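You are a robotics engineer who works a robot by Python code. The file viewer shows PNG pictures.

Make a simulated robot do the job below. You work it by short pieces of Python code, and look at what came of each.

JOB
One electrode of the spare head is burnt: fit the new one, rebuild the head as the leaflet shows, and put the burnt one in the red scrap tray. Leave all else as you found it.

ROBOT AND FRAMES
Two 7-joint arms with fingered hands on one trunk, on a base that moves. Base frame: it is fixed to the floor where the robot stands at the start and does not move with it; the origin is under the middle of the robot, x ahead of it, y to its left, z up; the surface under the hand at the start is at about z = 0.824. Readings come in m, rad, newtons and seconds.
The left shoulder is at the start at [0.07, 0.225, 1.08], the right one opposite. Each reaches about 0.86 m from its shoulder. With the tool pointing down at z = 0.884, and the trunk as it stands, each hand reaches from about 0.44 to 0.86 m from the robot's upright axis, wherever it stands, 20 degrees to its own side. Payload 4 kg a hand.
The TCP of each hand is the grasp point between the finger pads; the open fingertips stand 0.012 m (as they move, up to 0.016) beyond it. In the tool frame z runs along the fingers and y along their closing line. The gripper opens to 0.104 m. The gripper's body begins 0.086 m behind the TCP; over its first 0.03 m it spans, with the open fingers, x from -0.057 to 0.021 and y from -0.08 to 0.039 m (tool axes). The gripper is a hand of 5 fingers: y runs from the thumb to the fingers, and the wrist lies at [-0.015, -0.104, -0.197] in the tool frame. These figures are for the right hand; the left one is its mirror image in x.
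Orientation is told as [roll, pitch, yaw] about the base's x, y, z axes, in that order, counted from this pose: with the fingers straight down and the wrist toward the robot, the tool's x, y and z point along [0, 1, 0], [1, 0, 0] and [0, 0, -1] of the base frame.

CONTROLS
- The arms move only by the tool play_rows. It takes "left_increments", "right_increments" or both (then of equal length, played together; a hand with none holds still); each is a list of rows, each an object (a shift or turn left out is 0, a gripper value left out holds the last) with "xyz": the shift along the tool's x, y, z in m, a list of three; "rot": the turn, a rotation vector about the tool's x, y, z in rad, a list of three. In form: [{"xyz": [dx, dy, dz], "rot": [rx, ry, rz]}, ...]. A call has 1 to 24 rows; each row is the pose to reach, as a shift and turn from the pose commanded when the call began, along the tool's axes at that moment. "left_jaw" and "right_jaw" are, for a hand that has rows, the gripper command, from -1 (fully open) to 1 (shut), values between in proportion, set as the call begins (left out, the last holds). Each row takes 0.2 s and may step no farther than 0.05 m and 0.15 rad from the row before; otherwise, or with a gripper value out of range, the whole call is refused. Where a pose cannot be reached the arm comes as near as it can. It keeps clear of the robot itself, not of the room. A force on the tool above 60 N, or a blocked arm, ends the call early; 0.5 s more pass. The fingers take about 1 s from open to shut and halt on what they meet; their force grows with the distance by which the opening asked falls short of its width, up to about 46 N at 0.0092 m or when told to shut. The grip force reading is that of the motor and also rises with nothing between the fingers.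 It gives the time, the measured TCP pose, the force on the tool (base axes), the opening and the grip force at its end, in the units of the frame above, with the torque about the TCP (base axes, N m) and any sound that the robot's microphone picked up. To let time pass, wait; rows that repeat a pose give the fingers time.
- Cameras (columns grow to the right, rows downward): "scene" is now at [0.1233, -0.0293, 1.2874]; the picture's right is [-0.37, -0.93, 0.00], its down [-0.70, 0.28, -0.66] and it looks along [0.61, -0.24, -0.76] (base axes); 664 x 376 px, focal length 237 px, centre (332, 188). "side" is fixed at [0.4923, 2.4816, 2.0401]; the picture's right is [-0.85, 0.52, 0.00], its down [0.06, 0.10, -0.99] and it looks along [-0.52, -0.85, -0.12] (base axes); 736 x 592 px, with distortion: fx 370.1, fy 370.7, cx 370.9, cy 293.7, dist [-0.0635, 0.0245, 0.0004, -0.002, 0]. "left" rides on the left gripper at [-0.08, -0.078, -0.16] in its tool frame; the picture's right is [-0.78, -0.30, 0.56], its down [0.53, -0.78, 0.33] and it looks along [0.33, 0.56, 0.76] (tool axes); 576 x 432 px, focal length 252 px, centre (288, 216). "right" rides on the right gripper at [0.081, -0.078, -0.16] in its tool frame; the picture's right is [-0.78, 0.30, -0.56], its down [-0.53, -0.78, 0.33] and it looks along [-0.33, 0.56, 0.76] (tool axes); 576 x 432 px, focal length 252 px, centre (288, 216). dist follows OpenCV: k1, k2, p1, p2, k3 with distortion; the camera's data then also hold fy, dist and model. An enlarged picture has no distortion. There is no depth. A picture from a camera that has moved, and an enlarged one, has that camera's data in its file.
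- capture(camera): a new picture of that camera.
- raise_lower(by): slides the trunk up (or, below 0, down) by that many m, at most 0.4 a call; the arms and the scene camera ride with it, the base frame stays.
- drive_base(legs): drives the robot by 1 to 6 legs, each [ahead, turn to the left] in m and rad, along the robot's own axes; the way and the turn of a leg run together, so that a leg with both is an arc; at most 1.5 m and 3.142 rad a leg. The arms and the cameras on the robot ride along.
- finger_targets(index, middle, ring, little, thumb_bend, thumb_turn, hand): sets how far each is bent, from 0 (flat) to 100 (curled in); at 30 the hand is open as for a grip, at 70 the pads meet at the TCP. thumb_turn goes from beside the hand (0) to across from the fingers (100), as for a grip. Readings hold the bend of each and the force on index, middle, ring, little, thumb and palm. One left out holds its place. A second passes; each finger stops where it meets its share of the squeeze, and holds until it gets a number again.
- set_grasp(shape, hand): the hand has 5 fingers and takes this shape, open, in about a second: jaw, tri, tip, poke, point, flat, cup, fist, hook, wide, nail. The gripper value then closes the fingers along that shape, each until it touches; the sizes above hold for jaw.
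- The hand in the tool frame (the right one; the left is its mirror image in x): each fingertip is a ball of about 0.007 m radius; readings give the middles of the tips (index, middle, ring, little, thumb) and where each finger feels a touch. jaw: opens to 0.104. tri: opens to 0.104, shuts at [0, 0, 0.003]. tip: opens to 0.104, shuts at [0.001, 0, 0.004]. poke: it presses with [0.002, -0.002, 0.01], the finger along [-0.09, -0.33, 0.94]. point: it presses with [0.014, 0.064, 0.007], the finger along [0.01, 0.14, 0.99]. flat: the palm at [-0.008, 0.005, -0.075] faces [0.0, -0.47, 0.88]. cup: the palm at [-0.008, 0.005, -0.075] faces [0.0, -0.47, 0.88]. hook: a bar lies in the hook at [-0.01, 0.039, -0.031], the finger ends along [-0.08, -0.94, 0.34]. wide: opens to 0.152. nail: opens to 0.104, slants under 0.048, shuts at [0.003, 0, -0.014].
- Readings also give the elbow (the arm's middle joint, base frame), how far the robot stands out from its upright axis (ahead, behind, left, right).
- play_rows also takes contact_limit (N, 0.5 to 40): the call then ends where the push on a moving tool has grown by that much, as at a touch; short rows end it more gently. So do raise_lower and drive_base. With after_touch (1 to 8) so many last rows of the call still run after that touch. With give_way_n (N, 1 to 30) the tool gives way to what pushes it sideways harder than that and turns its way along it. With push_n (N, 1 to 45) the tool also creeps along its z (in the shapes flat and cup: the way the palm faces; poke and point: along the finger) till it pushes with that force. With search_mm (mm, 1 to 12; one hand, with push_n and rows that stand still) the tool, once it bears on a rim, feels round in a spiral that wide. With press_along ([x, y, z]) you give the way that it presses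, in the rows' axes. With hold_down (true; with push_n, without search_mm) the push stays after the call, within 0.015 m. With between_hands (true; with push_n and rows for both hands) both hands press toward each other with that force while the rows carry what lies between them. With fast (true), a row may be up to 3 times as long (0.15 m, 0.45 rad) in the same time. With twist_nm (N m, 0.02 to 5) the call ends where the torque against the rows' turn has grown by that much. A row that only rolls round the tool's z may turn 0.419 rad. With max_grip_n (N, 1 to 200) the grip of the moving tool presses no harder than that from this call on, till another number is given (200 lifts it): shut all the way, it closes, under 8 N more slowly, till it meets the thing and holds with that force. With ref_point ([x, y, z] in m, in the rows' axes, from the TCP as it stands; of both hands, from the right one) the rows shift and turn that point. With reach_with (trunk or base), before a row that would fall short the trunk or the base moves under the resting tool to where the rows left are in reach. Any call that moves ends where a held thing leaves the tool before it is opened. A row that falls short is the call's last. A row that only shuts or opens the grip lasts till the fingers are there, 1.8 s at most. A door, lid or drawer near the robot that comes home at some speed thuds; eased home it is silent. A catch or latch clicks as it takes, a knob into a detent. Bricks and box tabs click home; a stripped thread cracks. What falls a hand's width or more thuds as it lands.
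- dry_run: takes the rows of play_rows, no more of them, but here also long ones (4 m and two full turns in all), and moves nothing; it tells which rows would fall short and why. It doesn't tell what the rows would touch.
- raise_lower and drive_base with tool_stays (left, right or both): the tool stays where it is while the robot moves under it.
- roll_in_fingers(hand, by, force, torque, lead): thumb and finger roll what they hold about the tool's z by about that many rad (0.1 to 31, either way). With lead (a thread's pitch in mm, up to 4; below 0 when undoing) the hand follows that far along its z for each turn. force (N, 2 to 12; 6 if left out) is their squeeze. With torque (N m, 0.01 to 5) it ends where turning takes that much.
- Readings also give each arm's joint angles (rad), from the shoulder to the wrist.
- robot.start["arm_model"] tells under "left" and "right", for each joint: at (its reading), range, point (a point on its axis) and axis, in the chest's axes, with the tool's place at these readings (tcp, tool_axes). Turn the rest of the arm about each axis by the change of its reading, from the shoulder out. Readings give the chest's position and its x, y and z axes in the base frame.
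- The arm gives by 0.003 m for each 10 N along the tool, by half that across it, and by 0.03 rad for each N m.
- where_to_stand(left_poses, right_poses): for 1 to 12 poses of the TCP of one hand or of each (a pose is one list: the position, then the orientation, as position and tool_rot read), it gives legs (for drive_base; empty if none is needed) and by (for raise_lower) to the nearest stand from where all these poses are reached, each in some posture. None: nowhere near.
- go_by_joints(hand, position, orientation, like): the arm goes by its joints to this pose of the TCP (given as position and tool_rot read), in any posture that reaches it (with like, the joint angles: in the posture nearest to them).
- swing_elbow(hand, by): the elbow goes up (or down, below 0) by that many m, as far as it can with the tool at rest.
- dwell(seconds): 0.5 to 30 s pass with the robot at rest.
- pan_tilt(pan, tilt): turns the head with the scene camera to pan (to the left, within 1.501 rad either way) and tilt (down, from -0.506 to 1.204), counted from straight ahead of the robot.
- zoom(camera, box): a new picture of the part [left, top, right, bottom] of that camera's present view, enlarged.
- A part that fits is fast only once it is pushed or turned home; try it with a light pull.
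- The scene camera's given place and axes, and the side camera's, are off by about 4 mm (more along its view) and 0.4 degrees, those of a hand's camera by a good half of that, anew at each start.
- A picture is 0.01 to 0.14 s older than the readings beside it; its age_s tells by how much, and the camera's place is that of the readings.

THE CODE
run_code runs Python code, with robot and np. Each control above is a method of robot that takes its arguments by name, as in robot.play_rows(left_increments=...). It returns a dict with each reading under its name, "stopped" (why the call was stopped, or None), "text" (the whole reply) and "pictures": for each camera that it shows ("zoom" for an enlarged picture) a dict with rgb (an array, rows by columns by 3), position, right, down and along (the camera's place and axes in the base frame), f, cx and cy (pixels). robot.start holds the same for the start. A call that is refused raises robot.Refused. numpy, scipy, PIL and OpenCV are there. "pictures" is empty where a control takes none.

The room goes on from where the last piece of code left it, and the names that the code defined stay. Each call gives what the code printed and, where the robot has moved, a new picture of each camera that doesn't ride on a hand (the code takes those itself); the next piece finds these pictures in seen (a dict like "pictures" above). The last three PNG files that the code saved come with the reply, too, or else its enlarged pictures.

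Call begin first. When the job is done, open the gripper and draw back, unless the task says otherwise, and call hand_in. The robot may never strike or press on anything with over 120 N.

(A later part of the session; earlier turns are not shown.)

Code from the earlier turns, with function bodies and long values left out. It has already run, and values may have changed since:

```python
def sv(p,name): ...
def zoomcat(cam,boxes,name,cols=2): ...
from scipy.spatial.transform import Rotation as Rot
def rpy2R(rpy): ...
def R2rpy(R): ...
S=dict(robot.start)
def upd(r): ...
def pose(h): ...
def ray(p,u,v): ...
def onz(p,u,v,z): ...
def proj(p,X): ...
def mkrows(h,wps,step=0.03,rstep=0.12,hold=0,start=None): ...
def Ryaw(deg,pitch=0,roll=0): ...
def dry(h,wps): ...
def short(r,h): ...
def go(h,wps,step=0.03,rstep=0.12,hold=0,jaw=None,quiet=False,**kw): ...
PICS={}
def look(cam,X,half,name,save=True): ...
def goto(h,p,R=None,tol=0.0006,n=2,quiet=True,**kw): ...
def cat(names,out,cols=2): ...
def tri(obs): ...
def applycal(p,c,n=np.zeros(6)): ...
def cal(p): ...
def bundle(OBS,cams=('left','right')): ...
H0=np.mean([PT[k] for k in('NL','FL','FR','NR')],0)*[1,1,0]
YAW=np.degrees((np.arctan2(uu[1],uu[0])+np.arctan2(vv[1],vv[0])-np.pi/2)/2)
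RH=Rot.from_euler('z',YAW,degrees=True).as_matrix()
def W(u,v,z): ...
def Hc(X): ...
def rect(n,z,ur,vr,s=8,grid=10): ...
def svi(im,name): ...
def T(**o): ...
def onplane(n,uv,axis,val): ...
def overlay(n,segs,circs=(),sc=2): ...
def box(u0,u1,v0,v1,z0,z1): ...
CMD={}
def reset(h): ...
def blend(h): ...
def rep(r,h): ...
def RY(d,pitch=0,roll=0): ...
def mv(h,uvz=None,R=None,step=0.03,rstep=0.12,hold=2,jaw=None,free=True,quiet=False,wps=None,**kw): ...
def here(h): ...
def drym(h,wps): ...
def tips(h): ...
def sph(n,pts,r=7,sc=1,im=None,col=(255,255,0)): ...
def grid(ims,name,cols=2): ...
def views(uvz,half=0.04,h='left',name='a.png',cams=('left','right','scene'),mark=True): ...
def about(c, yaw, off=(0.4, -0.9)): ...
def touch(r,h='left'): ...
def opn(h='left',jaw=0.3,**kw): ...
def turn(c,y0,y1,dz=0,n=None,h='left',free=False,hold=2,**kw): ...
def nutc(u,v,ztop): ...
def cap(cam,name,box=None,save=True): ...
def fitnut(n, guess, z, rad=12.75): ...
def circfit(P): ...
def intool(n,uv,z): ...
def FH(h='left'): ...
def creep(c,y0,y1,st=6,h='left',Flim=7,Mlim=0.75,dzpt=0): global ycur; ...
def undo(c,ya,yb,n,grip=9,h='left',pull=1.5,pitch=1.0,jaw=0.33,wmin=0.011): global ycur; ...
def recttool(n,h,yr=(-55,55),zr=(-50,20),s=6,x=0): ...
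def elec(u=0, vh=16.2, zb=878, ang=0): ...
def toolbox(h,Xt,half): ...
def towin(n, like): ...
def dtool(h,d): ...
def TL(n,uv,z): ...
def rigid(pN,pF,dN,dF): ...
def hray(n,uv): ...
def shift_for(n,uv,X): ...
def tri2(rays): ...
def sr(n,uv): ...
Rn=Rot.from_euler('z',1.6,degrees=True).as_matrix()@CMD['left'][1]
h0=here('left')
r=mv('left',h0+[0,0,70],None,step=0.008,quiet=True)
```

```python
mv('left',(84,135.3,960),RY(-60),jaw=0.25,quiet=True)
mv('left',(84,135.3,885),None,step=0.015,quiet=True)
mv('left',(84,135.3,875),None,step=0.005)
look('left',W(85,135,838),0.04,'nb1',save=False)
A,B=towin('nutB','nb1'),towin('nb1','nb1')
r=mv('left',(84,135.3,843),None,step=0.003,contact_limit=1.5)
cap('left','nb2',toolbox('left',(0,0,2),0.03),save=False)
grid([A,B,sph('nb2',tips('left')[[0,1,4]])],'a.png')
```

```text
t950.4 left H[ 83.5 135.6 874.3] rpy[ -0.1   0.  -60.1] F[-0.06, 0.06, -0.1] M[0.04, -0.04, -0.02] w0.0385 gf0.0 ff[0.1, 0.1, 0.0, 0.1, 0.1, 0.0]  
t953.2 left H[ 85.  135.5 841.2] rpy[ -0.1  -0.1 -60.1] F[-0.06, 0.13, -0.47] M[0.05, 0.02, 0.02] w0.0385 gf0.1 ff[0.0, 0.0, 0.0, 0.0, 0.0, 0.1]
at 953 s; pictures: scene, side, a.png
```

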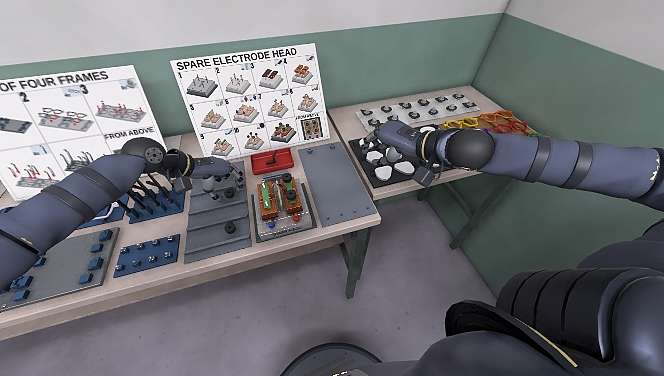

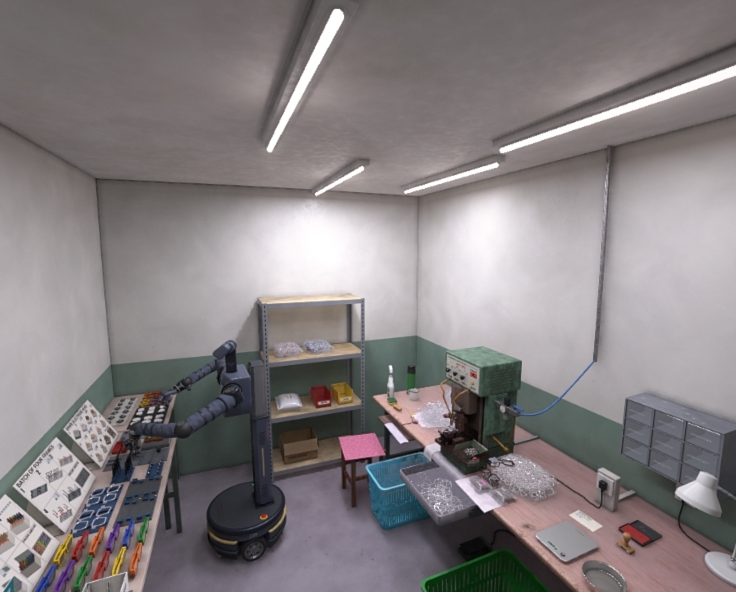

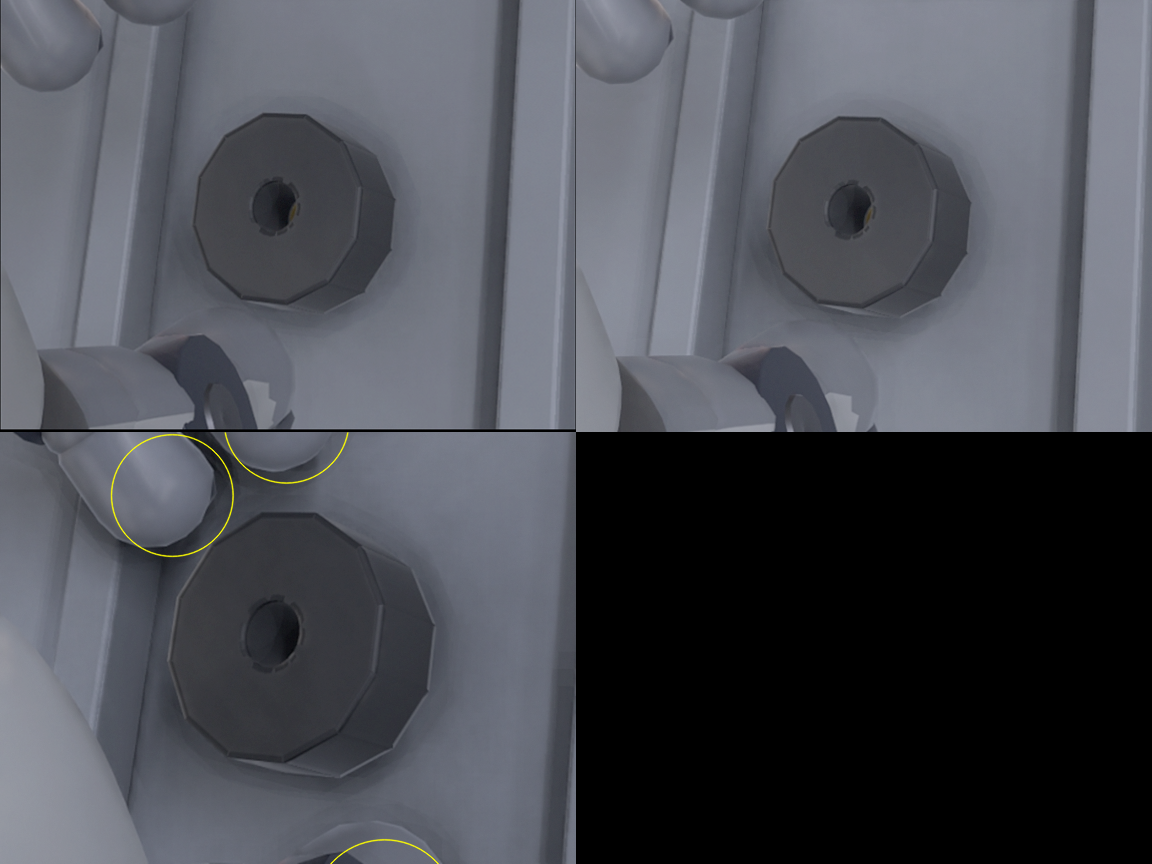

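```python
print(intool('nb2',(273,202),-1).round(1))
r=mv('left',None,None,jaw=1,max_grip_n=7.5,hold=9,free=False); print(touch(r))
r=mv('left',None,None,jaw=1,max_grip_n=10,hold=3,free=False,quiet=True)
h0=here('left')
mv('left',h0+[0,0,15],None,step=0.003,quiet=True)
cap('left','nb3',toolbox('left',(0,0,2),0.03),save=False)
mv('left',h0+[0,0,125],None,step=0.015,quiet=True)
mv('left',(30.5,31,965),RY(-40),step=0.02,quiet=True)
mv('left',(30.5,31,932),None,step=0.005,contact_limit=2)
look('left',W(30,31,922),0.035,'m1',save=False); look('right',W(30,31,912),0.035,'m2',save=False); look('scene',W(30,31,912),0.05,'m3',save=False)
grid([sph(n,[]) for n in('m1','m2','m3','nb3')],'a.png')
```

```text
[-0.8  1.  -1. ]
t956.3 left H[ 85.  135.4 841.5] rpy[ -0.1  -0.1 -60.1] F[0.0, -0.1, 0.18] M[-0.02, 0.01, -0.02] w0.0178 gf7.7 ff[4.3, 2.4, 0.0, 0.0, 6.8, 0.1]  
['left_touch: [[-0.0085, 0.0123, 0.0042], [0.0062, 0.009, 0.0028], -, -, [-0.0009, -0.0108, 0.0027]]']
t965.0 left H[ 30.8  29.6 931.4] rpy[  0.    0.2 -40. ] F[0.09, 0.21, -0.12] M[0.0, 0.01, -0.01] w0.0174 gf9.6 ff[6.3, 3.3, 0.1, 0.1, 9.2, 0.1]
at 965 s; pictures: scene, side, a.png
```

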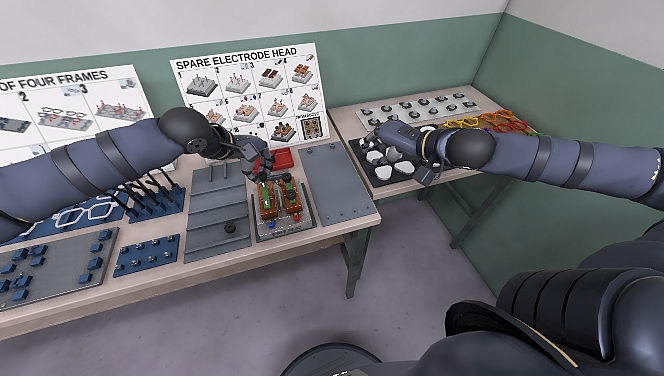

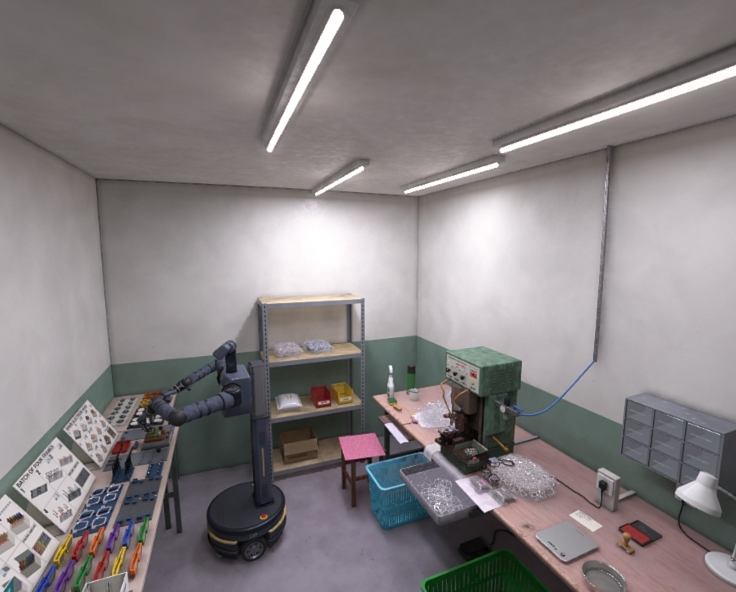

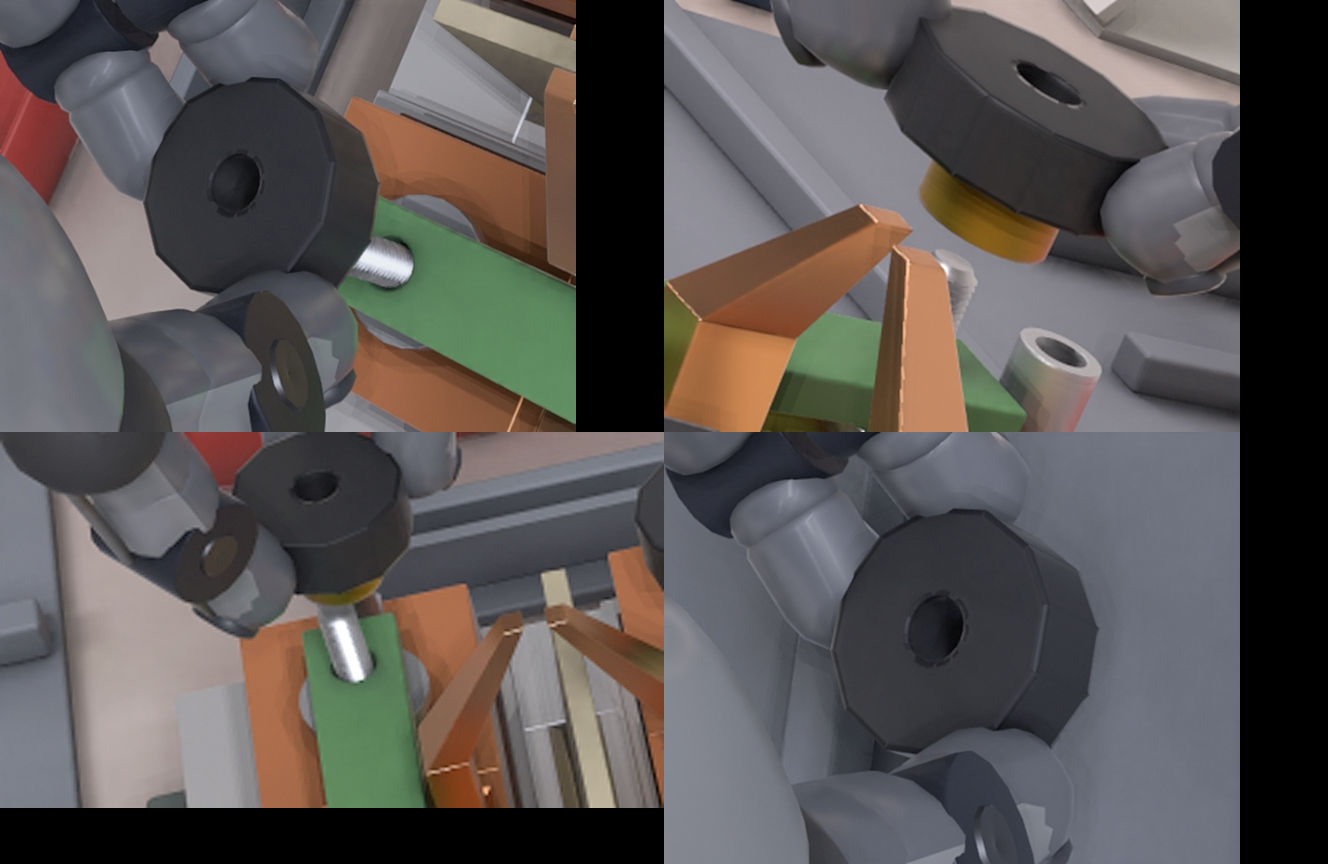

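```python
sh=dict(left=shift_for('m1',(393,264),(30.1,31.1,891)),right=shift_for('m2',(287,259),(30.1,31.1,906)),scene=shift_for('m3',(353,233),(30.1,31.1,891))); print(sh)
N,e=tri2([sr('m1',(236,184)),sr('m2',(386,83)),sr('m3',(315,52))]); print('nut top',N,e,here('left'))
def overlay_s(n,circs,sc=2):
    s=sh[PICS[n]['cam']]; return overlay(n,[],[(u-s[0],v-s[1],z-s[2],r_) for u,v,z,r_ in circs],sc)
circs=nutc(*N)+[(30.1,31.1,906,2),(30.1,31.1,891,3)]
grid([overlay_s(n,circs,1) for n in('m1','m2','m3')],'a.png')
```

```text
{'left': array([-1.03721191, -1.08694561, -0.65525   ]), 'right': array([-0.30288785,  0.81819536,  1.05182313]), 'scene': array([-4.97595846,  0.42925197, -4.70708081])}
nut top [ 29.82  27.94 932.84] [0.1, 0.45, 0.36] [ 30.6  30.8 931.9]
at 965 s; pictures: a.png
```

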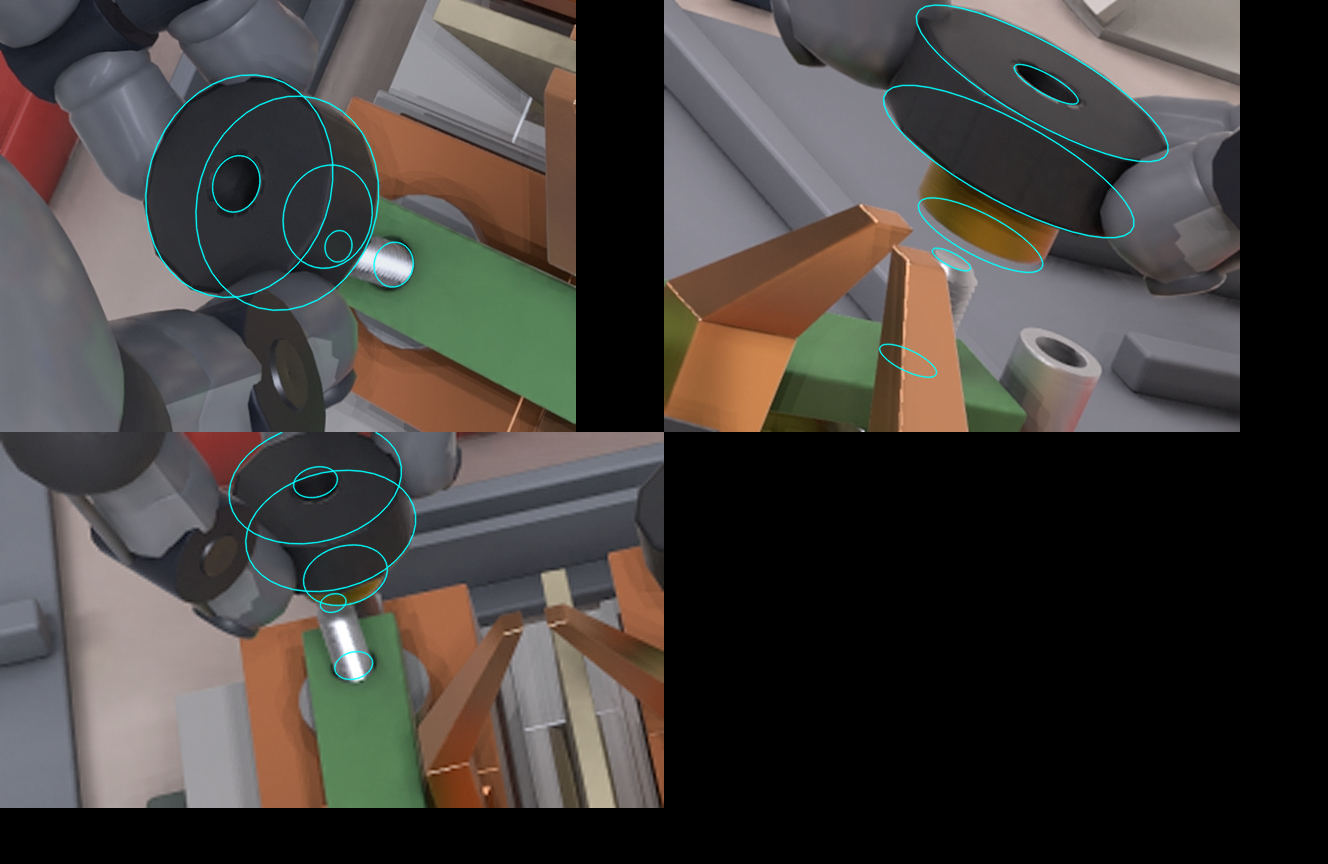

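```python
mv('left',here('left')+[0.1,2.9,-3],None,step=0.002,free=False)
look('right',W(30,31,912),0.035,'m2',save=False); look('scene',W(30,31,912),0.05,'m3',save=False)
h0=here('left')
r=mv('left',h0+[0,0,-9],None,step=0.0006,contact_limit=1.5,free=False)
if not r['stopped']: r=mv('left',h0+[0,0,-18],None,step=0.0006,contact_limit=1.5,free=False)
r=mv('left',None,None,hold=4,free=False)
look('right',W(30,31,905),0.035,'m4',save=False); look('scene',W(30,31,905),0.05,'m5',save=False)
grid([sph(n,[]) for n in('m2','m3','m4','m5')],'a.png')
```

```text
t966.1 left H[ 30.8  34.  928.3] rpy[  0.    0.2 -40. ] F[-0.29, 0.0, -0.21] M[0.0, -0.03, -0.02] w0.0159 gf9.6 ff[6.0, 2.8, 0.1, 0.1, 8.6, 0.0]  
t968.8 left H[ 30.1  33.8 925.2] rpy[  0.    0.1 -40. ] F[1.1, -0.3, 1.0] M[-0.03, -0.03, 0.01] w0.0158 gf10.1 ff[6.7, 3.0, 0.0, 0.0, 8.9, 0.0] stopped in row 11 (left hand): the force on the tool changed by as much as was asked; the commanded pose now lies on the row's line, as far along as the tool got ["stopped in row 11 (left hand): the force on the tool changed by as much as was asked; the commanded pose now lies on the row's line, as far along as the tool got"]
t969.9 left H[ 30.1  33.7 925.2] rpy[  0.    0.1 -40. ] F[0.7, -0.37, 1.28] M[-0.05, -0.03, 0.02] w0.0158 gf9.9 ff[6.6, 2.9, 0.0, 0.1, 8.9, 0.0]
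at 970 s; pictures: scene, side, a.png
```

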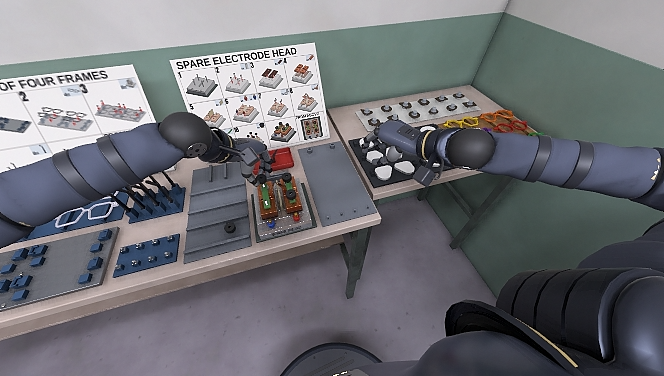

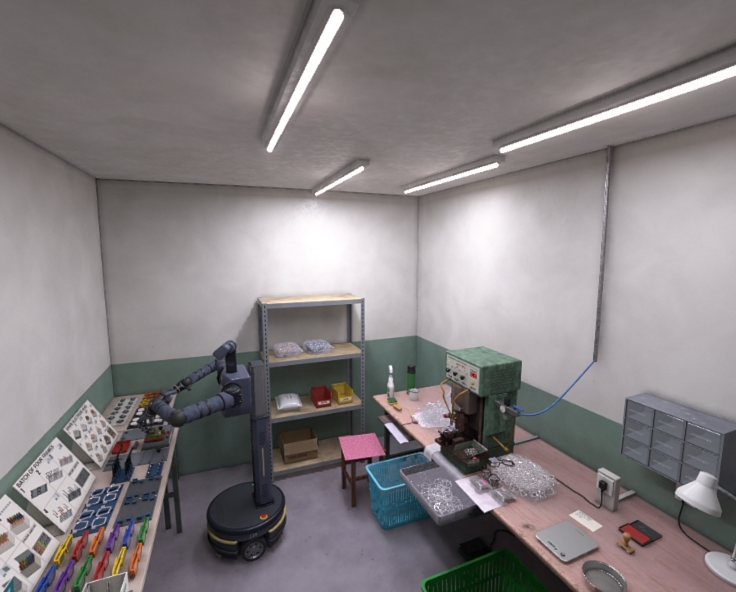

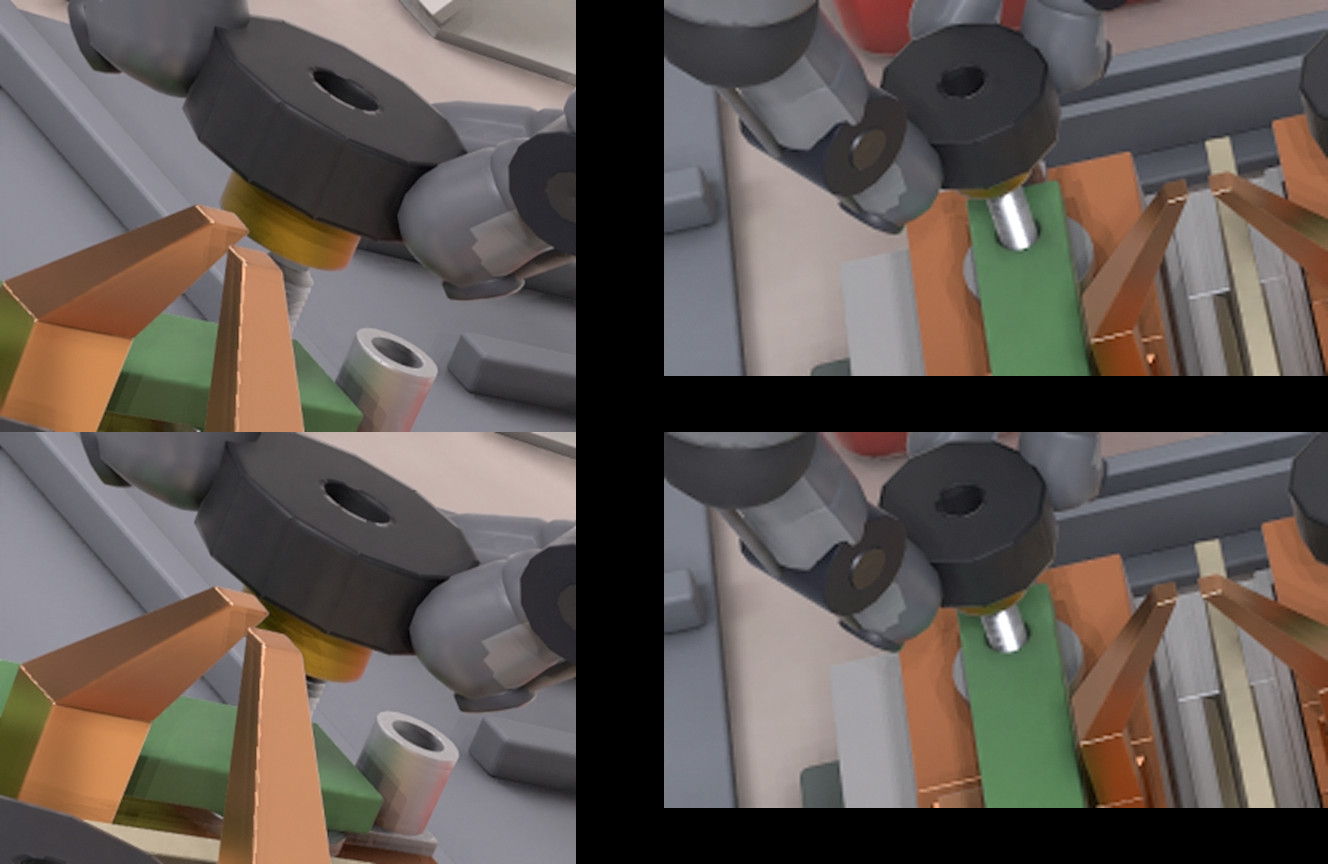

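```python
def feel_down(zmin,h='left',Fz=2.5,n=30,dz=0.7,gain=0.35):
    for i in range(n):
        F=FH(h); p=here_f(h)
        if p[2]<zmin: return 'zmin'
        d=np.clip(gain*F[:2]*(np.linalg.norm(F[:2])>0.45),-0.4,0.4)
        step=dz if F[2]<0.9 else (0.25 if F[2]<Fz else 0)
        if step==0 and np.linalg.norm(F[:2])<0.6: return 'seated'
        r=mv(h,p+[d[0],d[1],-step],None,hold=5,free=False,quiet=True)
        print(here_f(h).round(1),FH(h).round(1))
        if r['stopped'] or FH(h)[2]>5: return 'stop'
    return 'n'
def here_f(h): return RH.T@(CMD[h][0]-H0)*1000
print(feel_down(910))
look('right',W(30,31,905),0.035,'m4',save=False); look('scene',W(30,31,905),0.05,'m5',save=False); look('left',W(30,31,910),0.035,'m1',save=False)
grid([sph(n,[]) for n in('m4','m5','m1')],'a.png')
```

```text
[ 30.4  33.7 924.9] [ 0.8 -0.   0.8]
[ 30.7  33.7 924.2] [ 0.7 -0.8  2.4]
[ 30.9  33.5 924. ] [-0.  -0.3 -0.2]
[ 30.9  33.5 923.3] [ 0.3  0.1 -0.1]
[ 30.9  33.5 922.6] [-0.2  0.3 -0.2]
[ 30.9  33.5 921.9] [ 0.  -0.2 -0.1]
[ 30.9  33.5 921.2] [ 0.3  0.  -0.1]
[ 30.9  33.5 920.5] [ 0.6 -0.1  0. ]
[ 31.1  33.4 919.8] [ 0.2 -0.2 -0.3]
[ 31.1  33.4 919.1] [0.4 0.1 0.2]
[ 31.1  33.4 918.4] [ 0.1 -0.  -0.3]
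[ 31.1  33.4 917.7] [-0.2  0.1 -0.2]
[ 31.1  33.4 917. ] [-0.1 -0.  -0.2]
[ 31.1  33.4 916.3] [0.2 0.3 0.1]
[ 31.1  33.4 915.6] [ 0.   0.1 -0.2]
[ 31.1  33.4 914.9] [ 1.3  0.4 -0.8]
[ 31.5  33.6 914.2] [0.6 0.3 0.1]
[ 31.7  33.7 913.5] [0.  0.7 2.1]
[ 31.7  33.9 913.2] [0.1 0.4 2.2]
[ 31.7  33.9 913. ] [0.3 0.2 2.1]
[ 31.7  33.9 912.7] [-0.2 -0.6  2.6]
[ 31.7  33.7 912.7] [ 0.1 -0.3  2.9]
seated
at 999 s; pictures: scene, side, a.png
```

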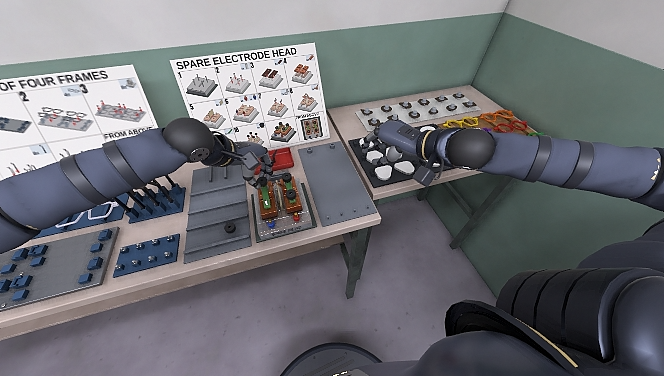

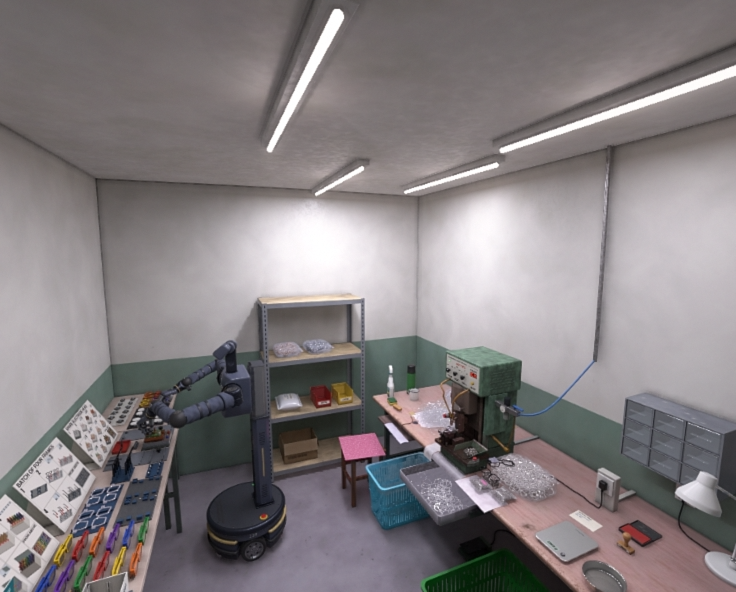

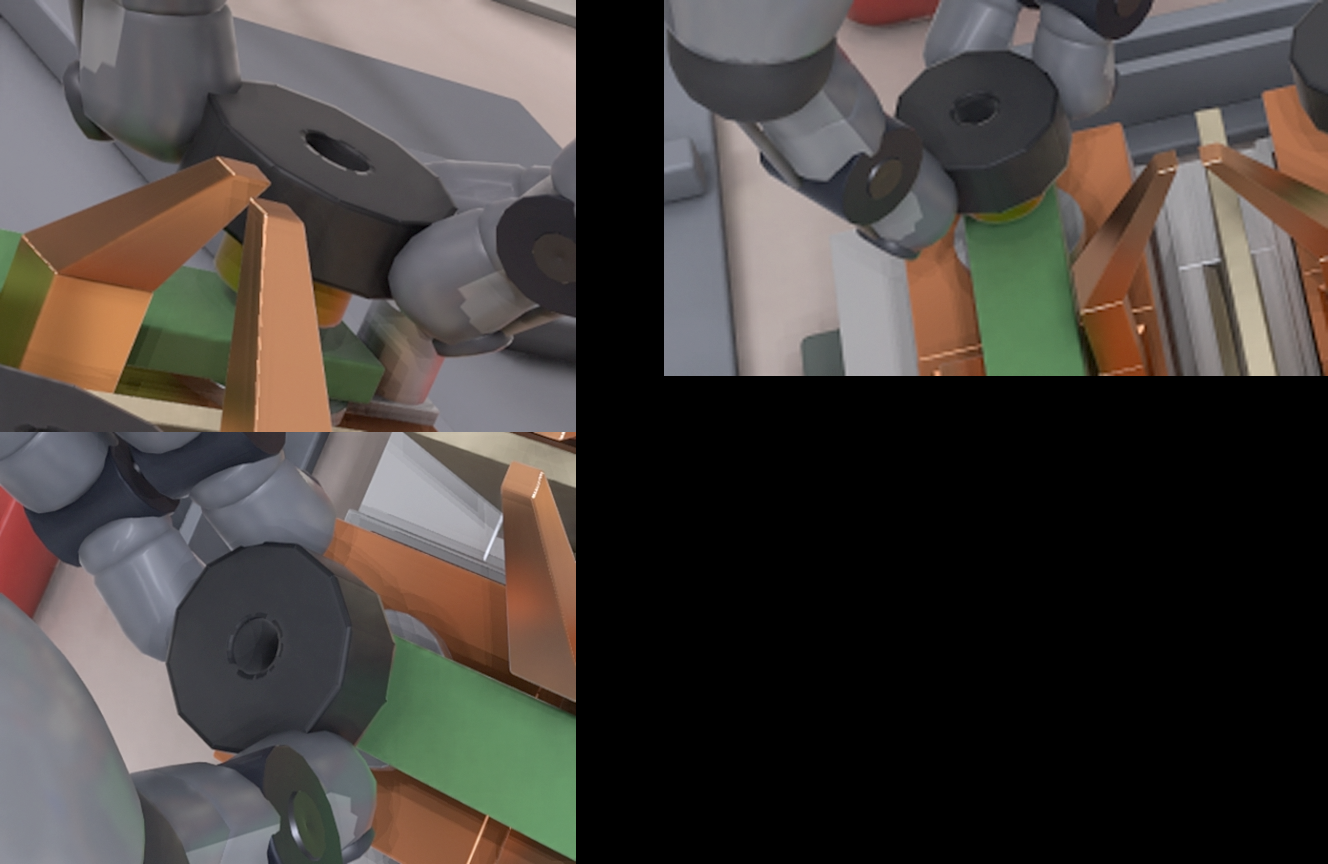

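```python
OFF=(-1.3,1.2); c=here_f('left')+dtool('left',(*OFF,0)); print(c)
r=turn(c,-40,-65,dz=-0.07); rep(r,'left'); ycur=-65
OFF=(0,0); c=np.array([c[0]-0.3,c[1]-0.3,913.6])
def doup(c,ya,yb,n,grip=9,h='left',press=0.9,pitch=1.0,jaw=0.33,zmin=0,Mstop=0.09):
    global ycur
    for i in range(n):
        opn(h,jaw=jaw); r=turn(c,ycur,ya,free=True,h=h,hold=1); ycur=ya
        if r['stopped']: return 'stop'
        r=mv(h,None,None,jaw=1,max_grip_n=grip,hold=2,free=False,quiet=True)
        dz=-pitch*abs(yb-ya)/360
        r=turn(c+[0,0,-press],ya,yb,dz=dz,h=h,hold=3,twist_nm=0.2); ycur=yb; c[2]=max(zmin,c[2]+dz); Mz=S[h+'_moment'][2]; F=FH(h)
        print(i,'z%.2f'%c[2],'w',S[h+'_gripper_width'],'Mz',Mz,'F',F.round(1),c[:2].round(1),[l for l in r['text'].split('\n') if 'sound' in l.lower()] or '')
        if r['stopped']:
            ycur=np.degrees(R2rpy(CMD[h][1])[2])-YAW; return 'stop'
        if S[h+'_gripper_width']<0.011: return 'lost'
        if Mz>Mstop: return 'tight'
        c[:2]+=np.clip(0.1*F[:2],-0.25,0.25)
    return 'more'
def pulltest(c,h='left',d=2.0):
    r=mv(h,about(c+[0,0,d],ycur,OFF),RY(ycur),hold=4,free=False,quiet=True); print('pull',FH(h).round(1))
print(doup(c,-11,-65,7)); pulltest(c)
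look('right',W(30,31,905),0.035,'m4',save=False); look('scene',W(30,31,905),0.05,'m5',save=False)
grid([sph(n,[]) for n in('m4','m5')],'a.png')
```

```text
[ 31.75056465  31.92983419 912.7476    ]
t999.8 left H[ 33.3  32.7 912.8] rpy[  0.2   0.1 -64.8] F[0.53, -0.85, 2.65] M[-0.06, 0.01, 0.06] w0.0161 gf9.8 ff[7.8, 2.5, 0.1, 0.0, 8.9, 0.1]  
0 z913.45 w 0.0173 Mz 0.03 F [ 2.5 -0.7  0.8] [31.5 31.6] 
1 z913.30 w 0.0191 Mz 0.01 F [-0.1  0.1  2.3] [31.7 31.6] 
2 z913.15 w 0.0166 Mz 0.01 F [-1.5 -0.2  0.7] [31.7 31.6] 
3 z913.00 w 0.0151 Mz 0.02 F [-1.6 -2.   0. ] [31.5 31.6] 
4 z912.85 w 0.0173 Mz 0.02 F [ 2.8 -0.2  2.3] [31.4 31.3] 
5 z912.70 w 0.0176 Mz 0.03 F [-3.1 -0.   0.3] [31.6 31.3] 
6 z912.55 w 0.0147 Mz -0.04 F [ 2.6 -1.3  3.5] [31.4 31.3] 
more
pull [ 2.9 -2.6 -1. ]
at 1059 s; pictures: scene, side, a.png
```

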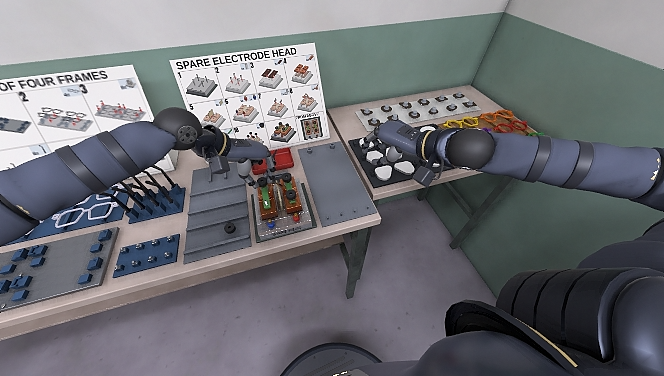

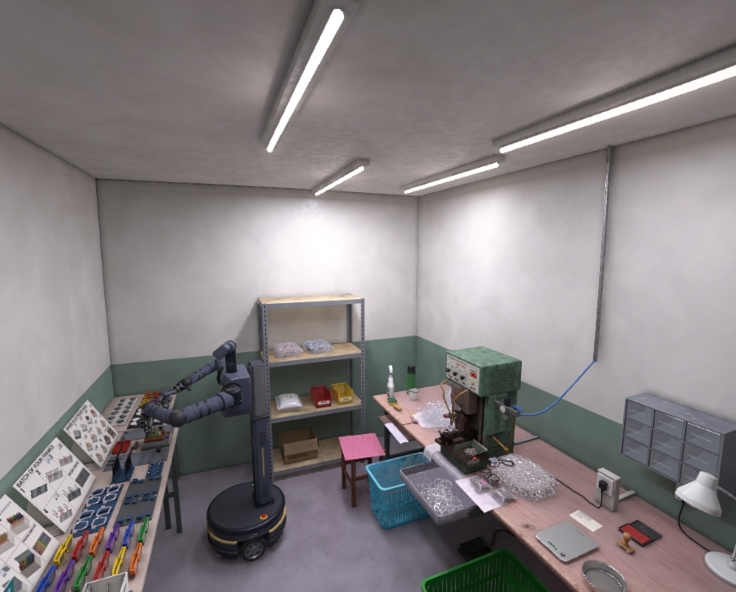

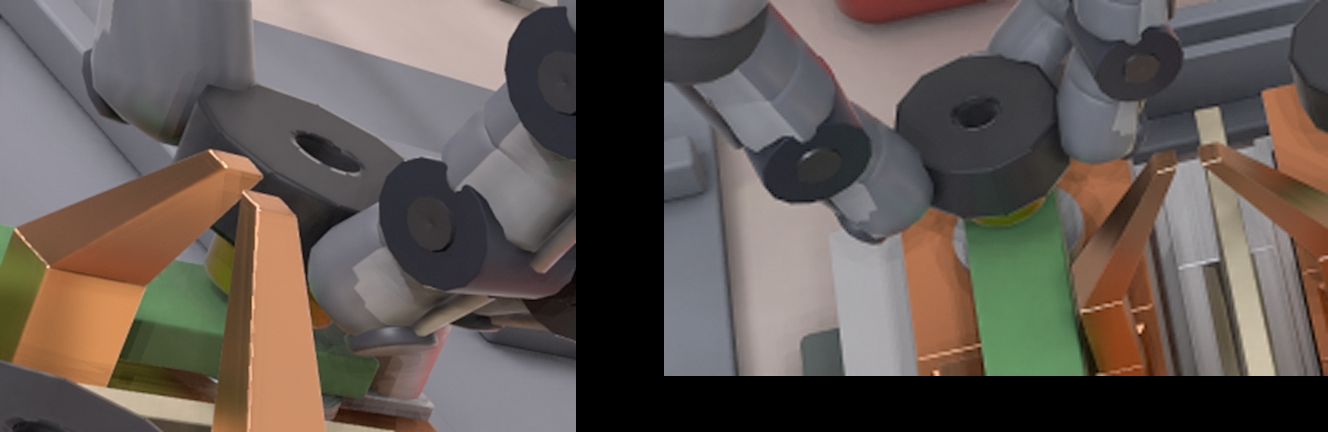

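```python
print(doup(c,-11,-65,15,press=0.3,zmin=911.2))
opn(); turn(c,ycur,-40,free=True); ycur=-40; cF=c.copy()
mv('left',c+[0,0,30],None,step=0.006,quiet=True)
look('right',W(30,31,905),0.035,'m4',save=False); look('scene',W(30,0,905),0.07,'m5',save=False)
grid([sph(n,[]) for n in('m4','m5')],'a.png')
```

```text
0 z912.40 w 0.0151 Mz 0.0 F [0.3 0.3 0.7] [31.6 31.2] 
1 z912.25 w 0.0169 Mz 0.02 F [-2.6 -2.6  0. ] [31.7 31.2] 
2 z912.10 w 0.0164 Mz 0.04 F [-1.3 -0.9  0.2] [31.4 31. ] 
3 z911.95 w 0.0181 Mz 0.04 F [ 0.3 -0.2 -0. ] [31.3 30.9] 
4 z911.80 w 0.0168 Mz 0.03 F [ 2.3  1.1 -0.3] [31.3 30.9] 
5 z911.65 w 0.0166 Mz 0.04 F [-1.  -0.1  0.1] [31.5 31. ] 
6 z911.50 w 0.0157 Mz 0.06 F [-0.  -1.6  0.2] [31.4 31. ] 
7 z911.35 w 0.0183 Mz 0.01 F [-3.2 -0.7  0.5] [31.4 30.8] 
8 z911.20 w 0.0161 Mz 0.05 F [-2.1 -2.3  0.2] [31.2 30.7] 
9 z911.20 w 0.015 Mz 0.01 F [-3.9  0.7 -0.3] [31.  30.5] 
10 z911.20 w 0.0143 Mz 0.04 F [-3.3 -1.1  0.1] [30.7 30.6] 
11 z911.20 w 0.0169 Mz 0.01 F [-1.1 -1.4  0.3] [30.5 30.5] 
12 z911.20 w 0.0195 Mz 0.04 F [-0.7  0.9  0.3] [30.4 30.3] 
13 z911.20 w 0.0193 Mz 0.01 F [2.2 1.3 0.7] [30.3 30.4] 
14 z911.20 w 0.0172 Mz -0.01 F [-1.6  1.4  0.3] [30.5 30.5] 
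more
at 1185 s; pictures: scene, side, a.png
```

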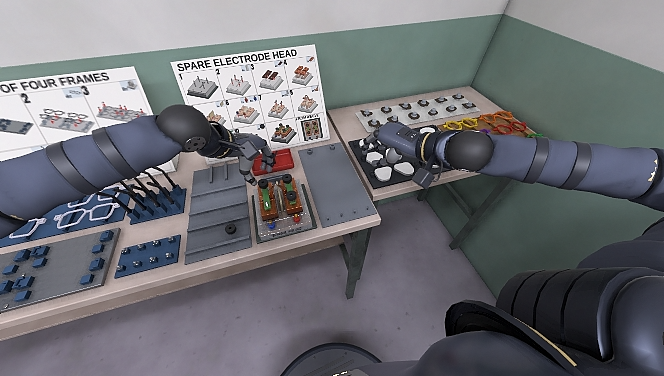

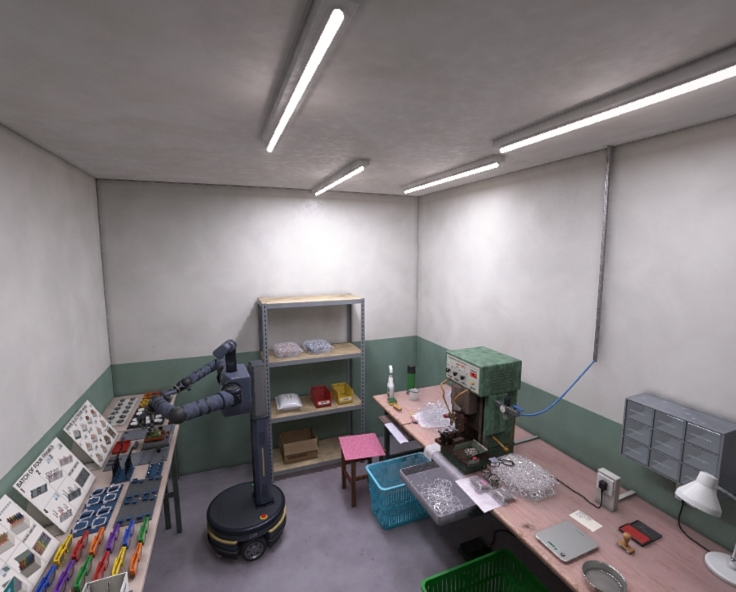

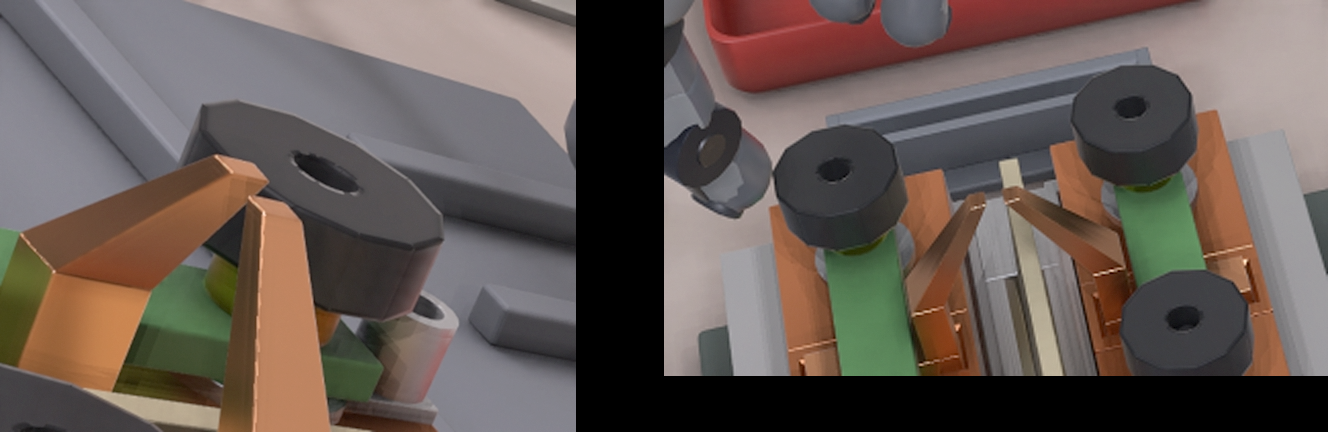

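```python
mv('left',(30,60,965),None,jaw=0.25,quiet=True)
mv('left',(-32.8,133.6,960),RY(-60),quiet=True)
mv('left',(-32.8,133.6,875),None,step=0.015,quiet=True)
r=mv('left',(-32.8,133.6,843),None,step=0.003,contact_limit=1.5)
cap('left','na2',toolbox('left',(0,0,2),0.03),save=False)
grid([sph('nb2',[]),sph('na2',tips('left')[[0,1,4]])],'a.png')
```

```text
t1192.5 left H[-32.4 133.2 841.8] rpy[  0.1   0.2 -60.1] F[-0.14, -0.03, 0.2] M[0.0, 0.01, 0.0] w0.0392 gf0.0 ff[0.0, 0.1, 0.0, 0.1, 0.0, 0.0]
at 1193 s; pictures: scene, side, a.png
```

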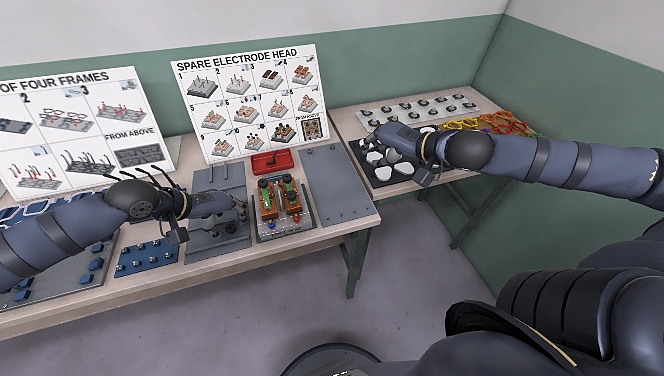

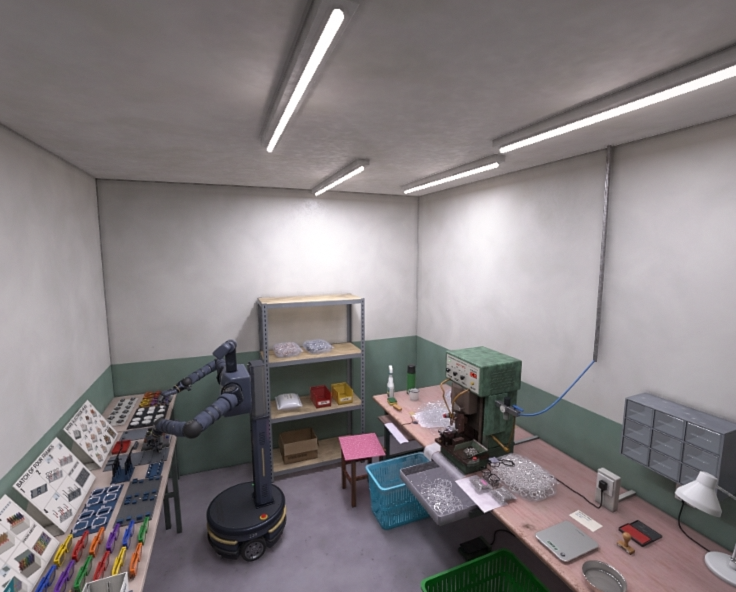

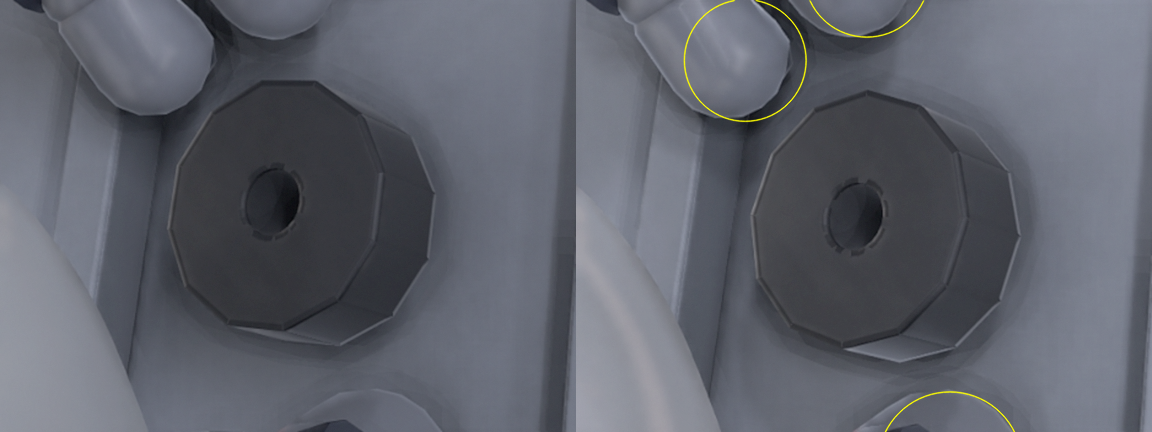

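```python
print(intool('na2',(280,216),-1).round(1))
mv('left',here('left')+dtool('left',(-1.3,-0.7,0)),None,free=False,quiet=True)
r=mv('left',None,None,jaw=1,max_grip_n=7.5,hold=9,free=False); print(touch(r))
r=mv('left',None,None,jaw=1,max_grip_n=10,hold=3,free=False,quiet=True)
h0=here('left')
mv('left',h0+[0,0,15],None,step=0.003,quiet=True)
mv('left',h0+[0,0,125],None,step=0.015,quiet=True)
mv('left',(-30,31.3,965),RY(25),step=0.02,quiet=True)
mv('left',(-30,31.3,932),None,step=0.005,contact_limit=2)
look('left',W(-30,31,918),0.035,'m1',save=False); look('right',W(-30,31,912),0.035,'m2',save=False); look('scene',W(-30,31,912),0.05,'m3',save=False)
grid([sph(n,[]) for n in('m1','m2','m3')],'a.png')
```

```text
[-1.  -0.7 -1. ]
t1196.4 left H[-33.7 133.5 842.5] rpy[  0.1   0.2 -60.1] F[-0.11, 0.08, 0.1] M[0.01, 0.01, 0.02] w0.0206 gf4.8 ff[1.8, 2.0, 0.0, 0.0, 3.8, 0.0]  
['left_touch: [[-0.0055, 0.0114, 0.0048], [0.0058, 0.0118, 0.0023], -, -, [0.0014, -0.0119, 0.0028]]']
t1206.7 left H[-28.9  30.8 932.9] rpy[-0.1  0.  24.9] F[0.19, -0.04, -0.28] M[-0.03, -0.01, 0.03] w0.0193 gf10.3 ff[4.9, 4.9, 0.1, 0.1, 8.3, 0.0]
at 1207 s; pictures: scene, side, a.png
```

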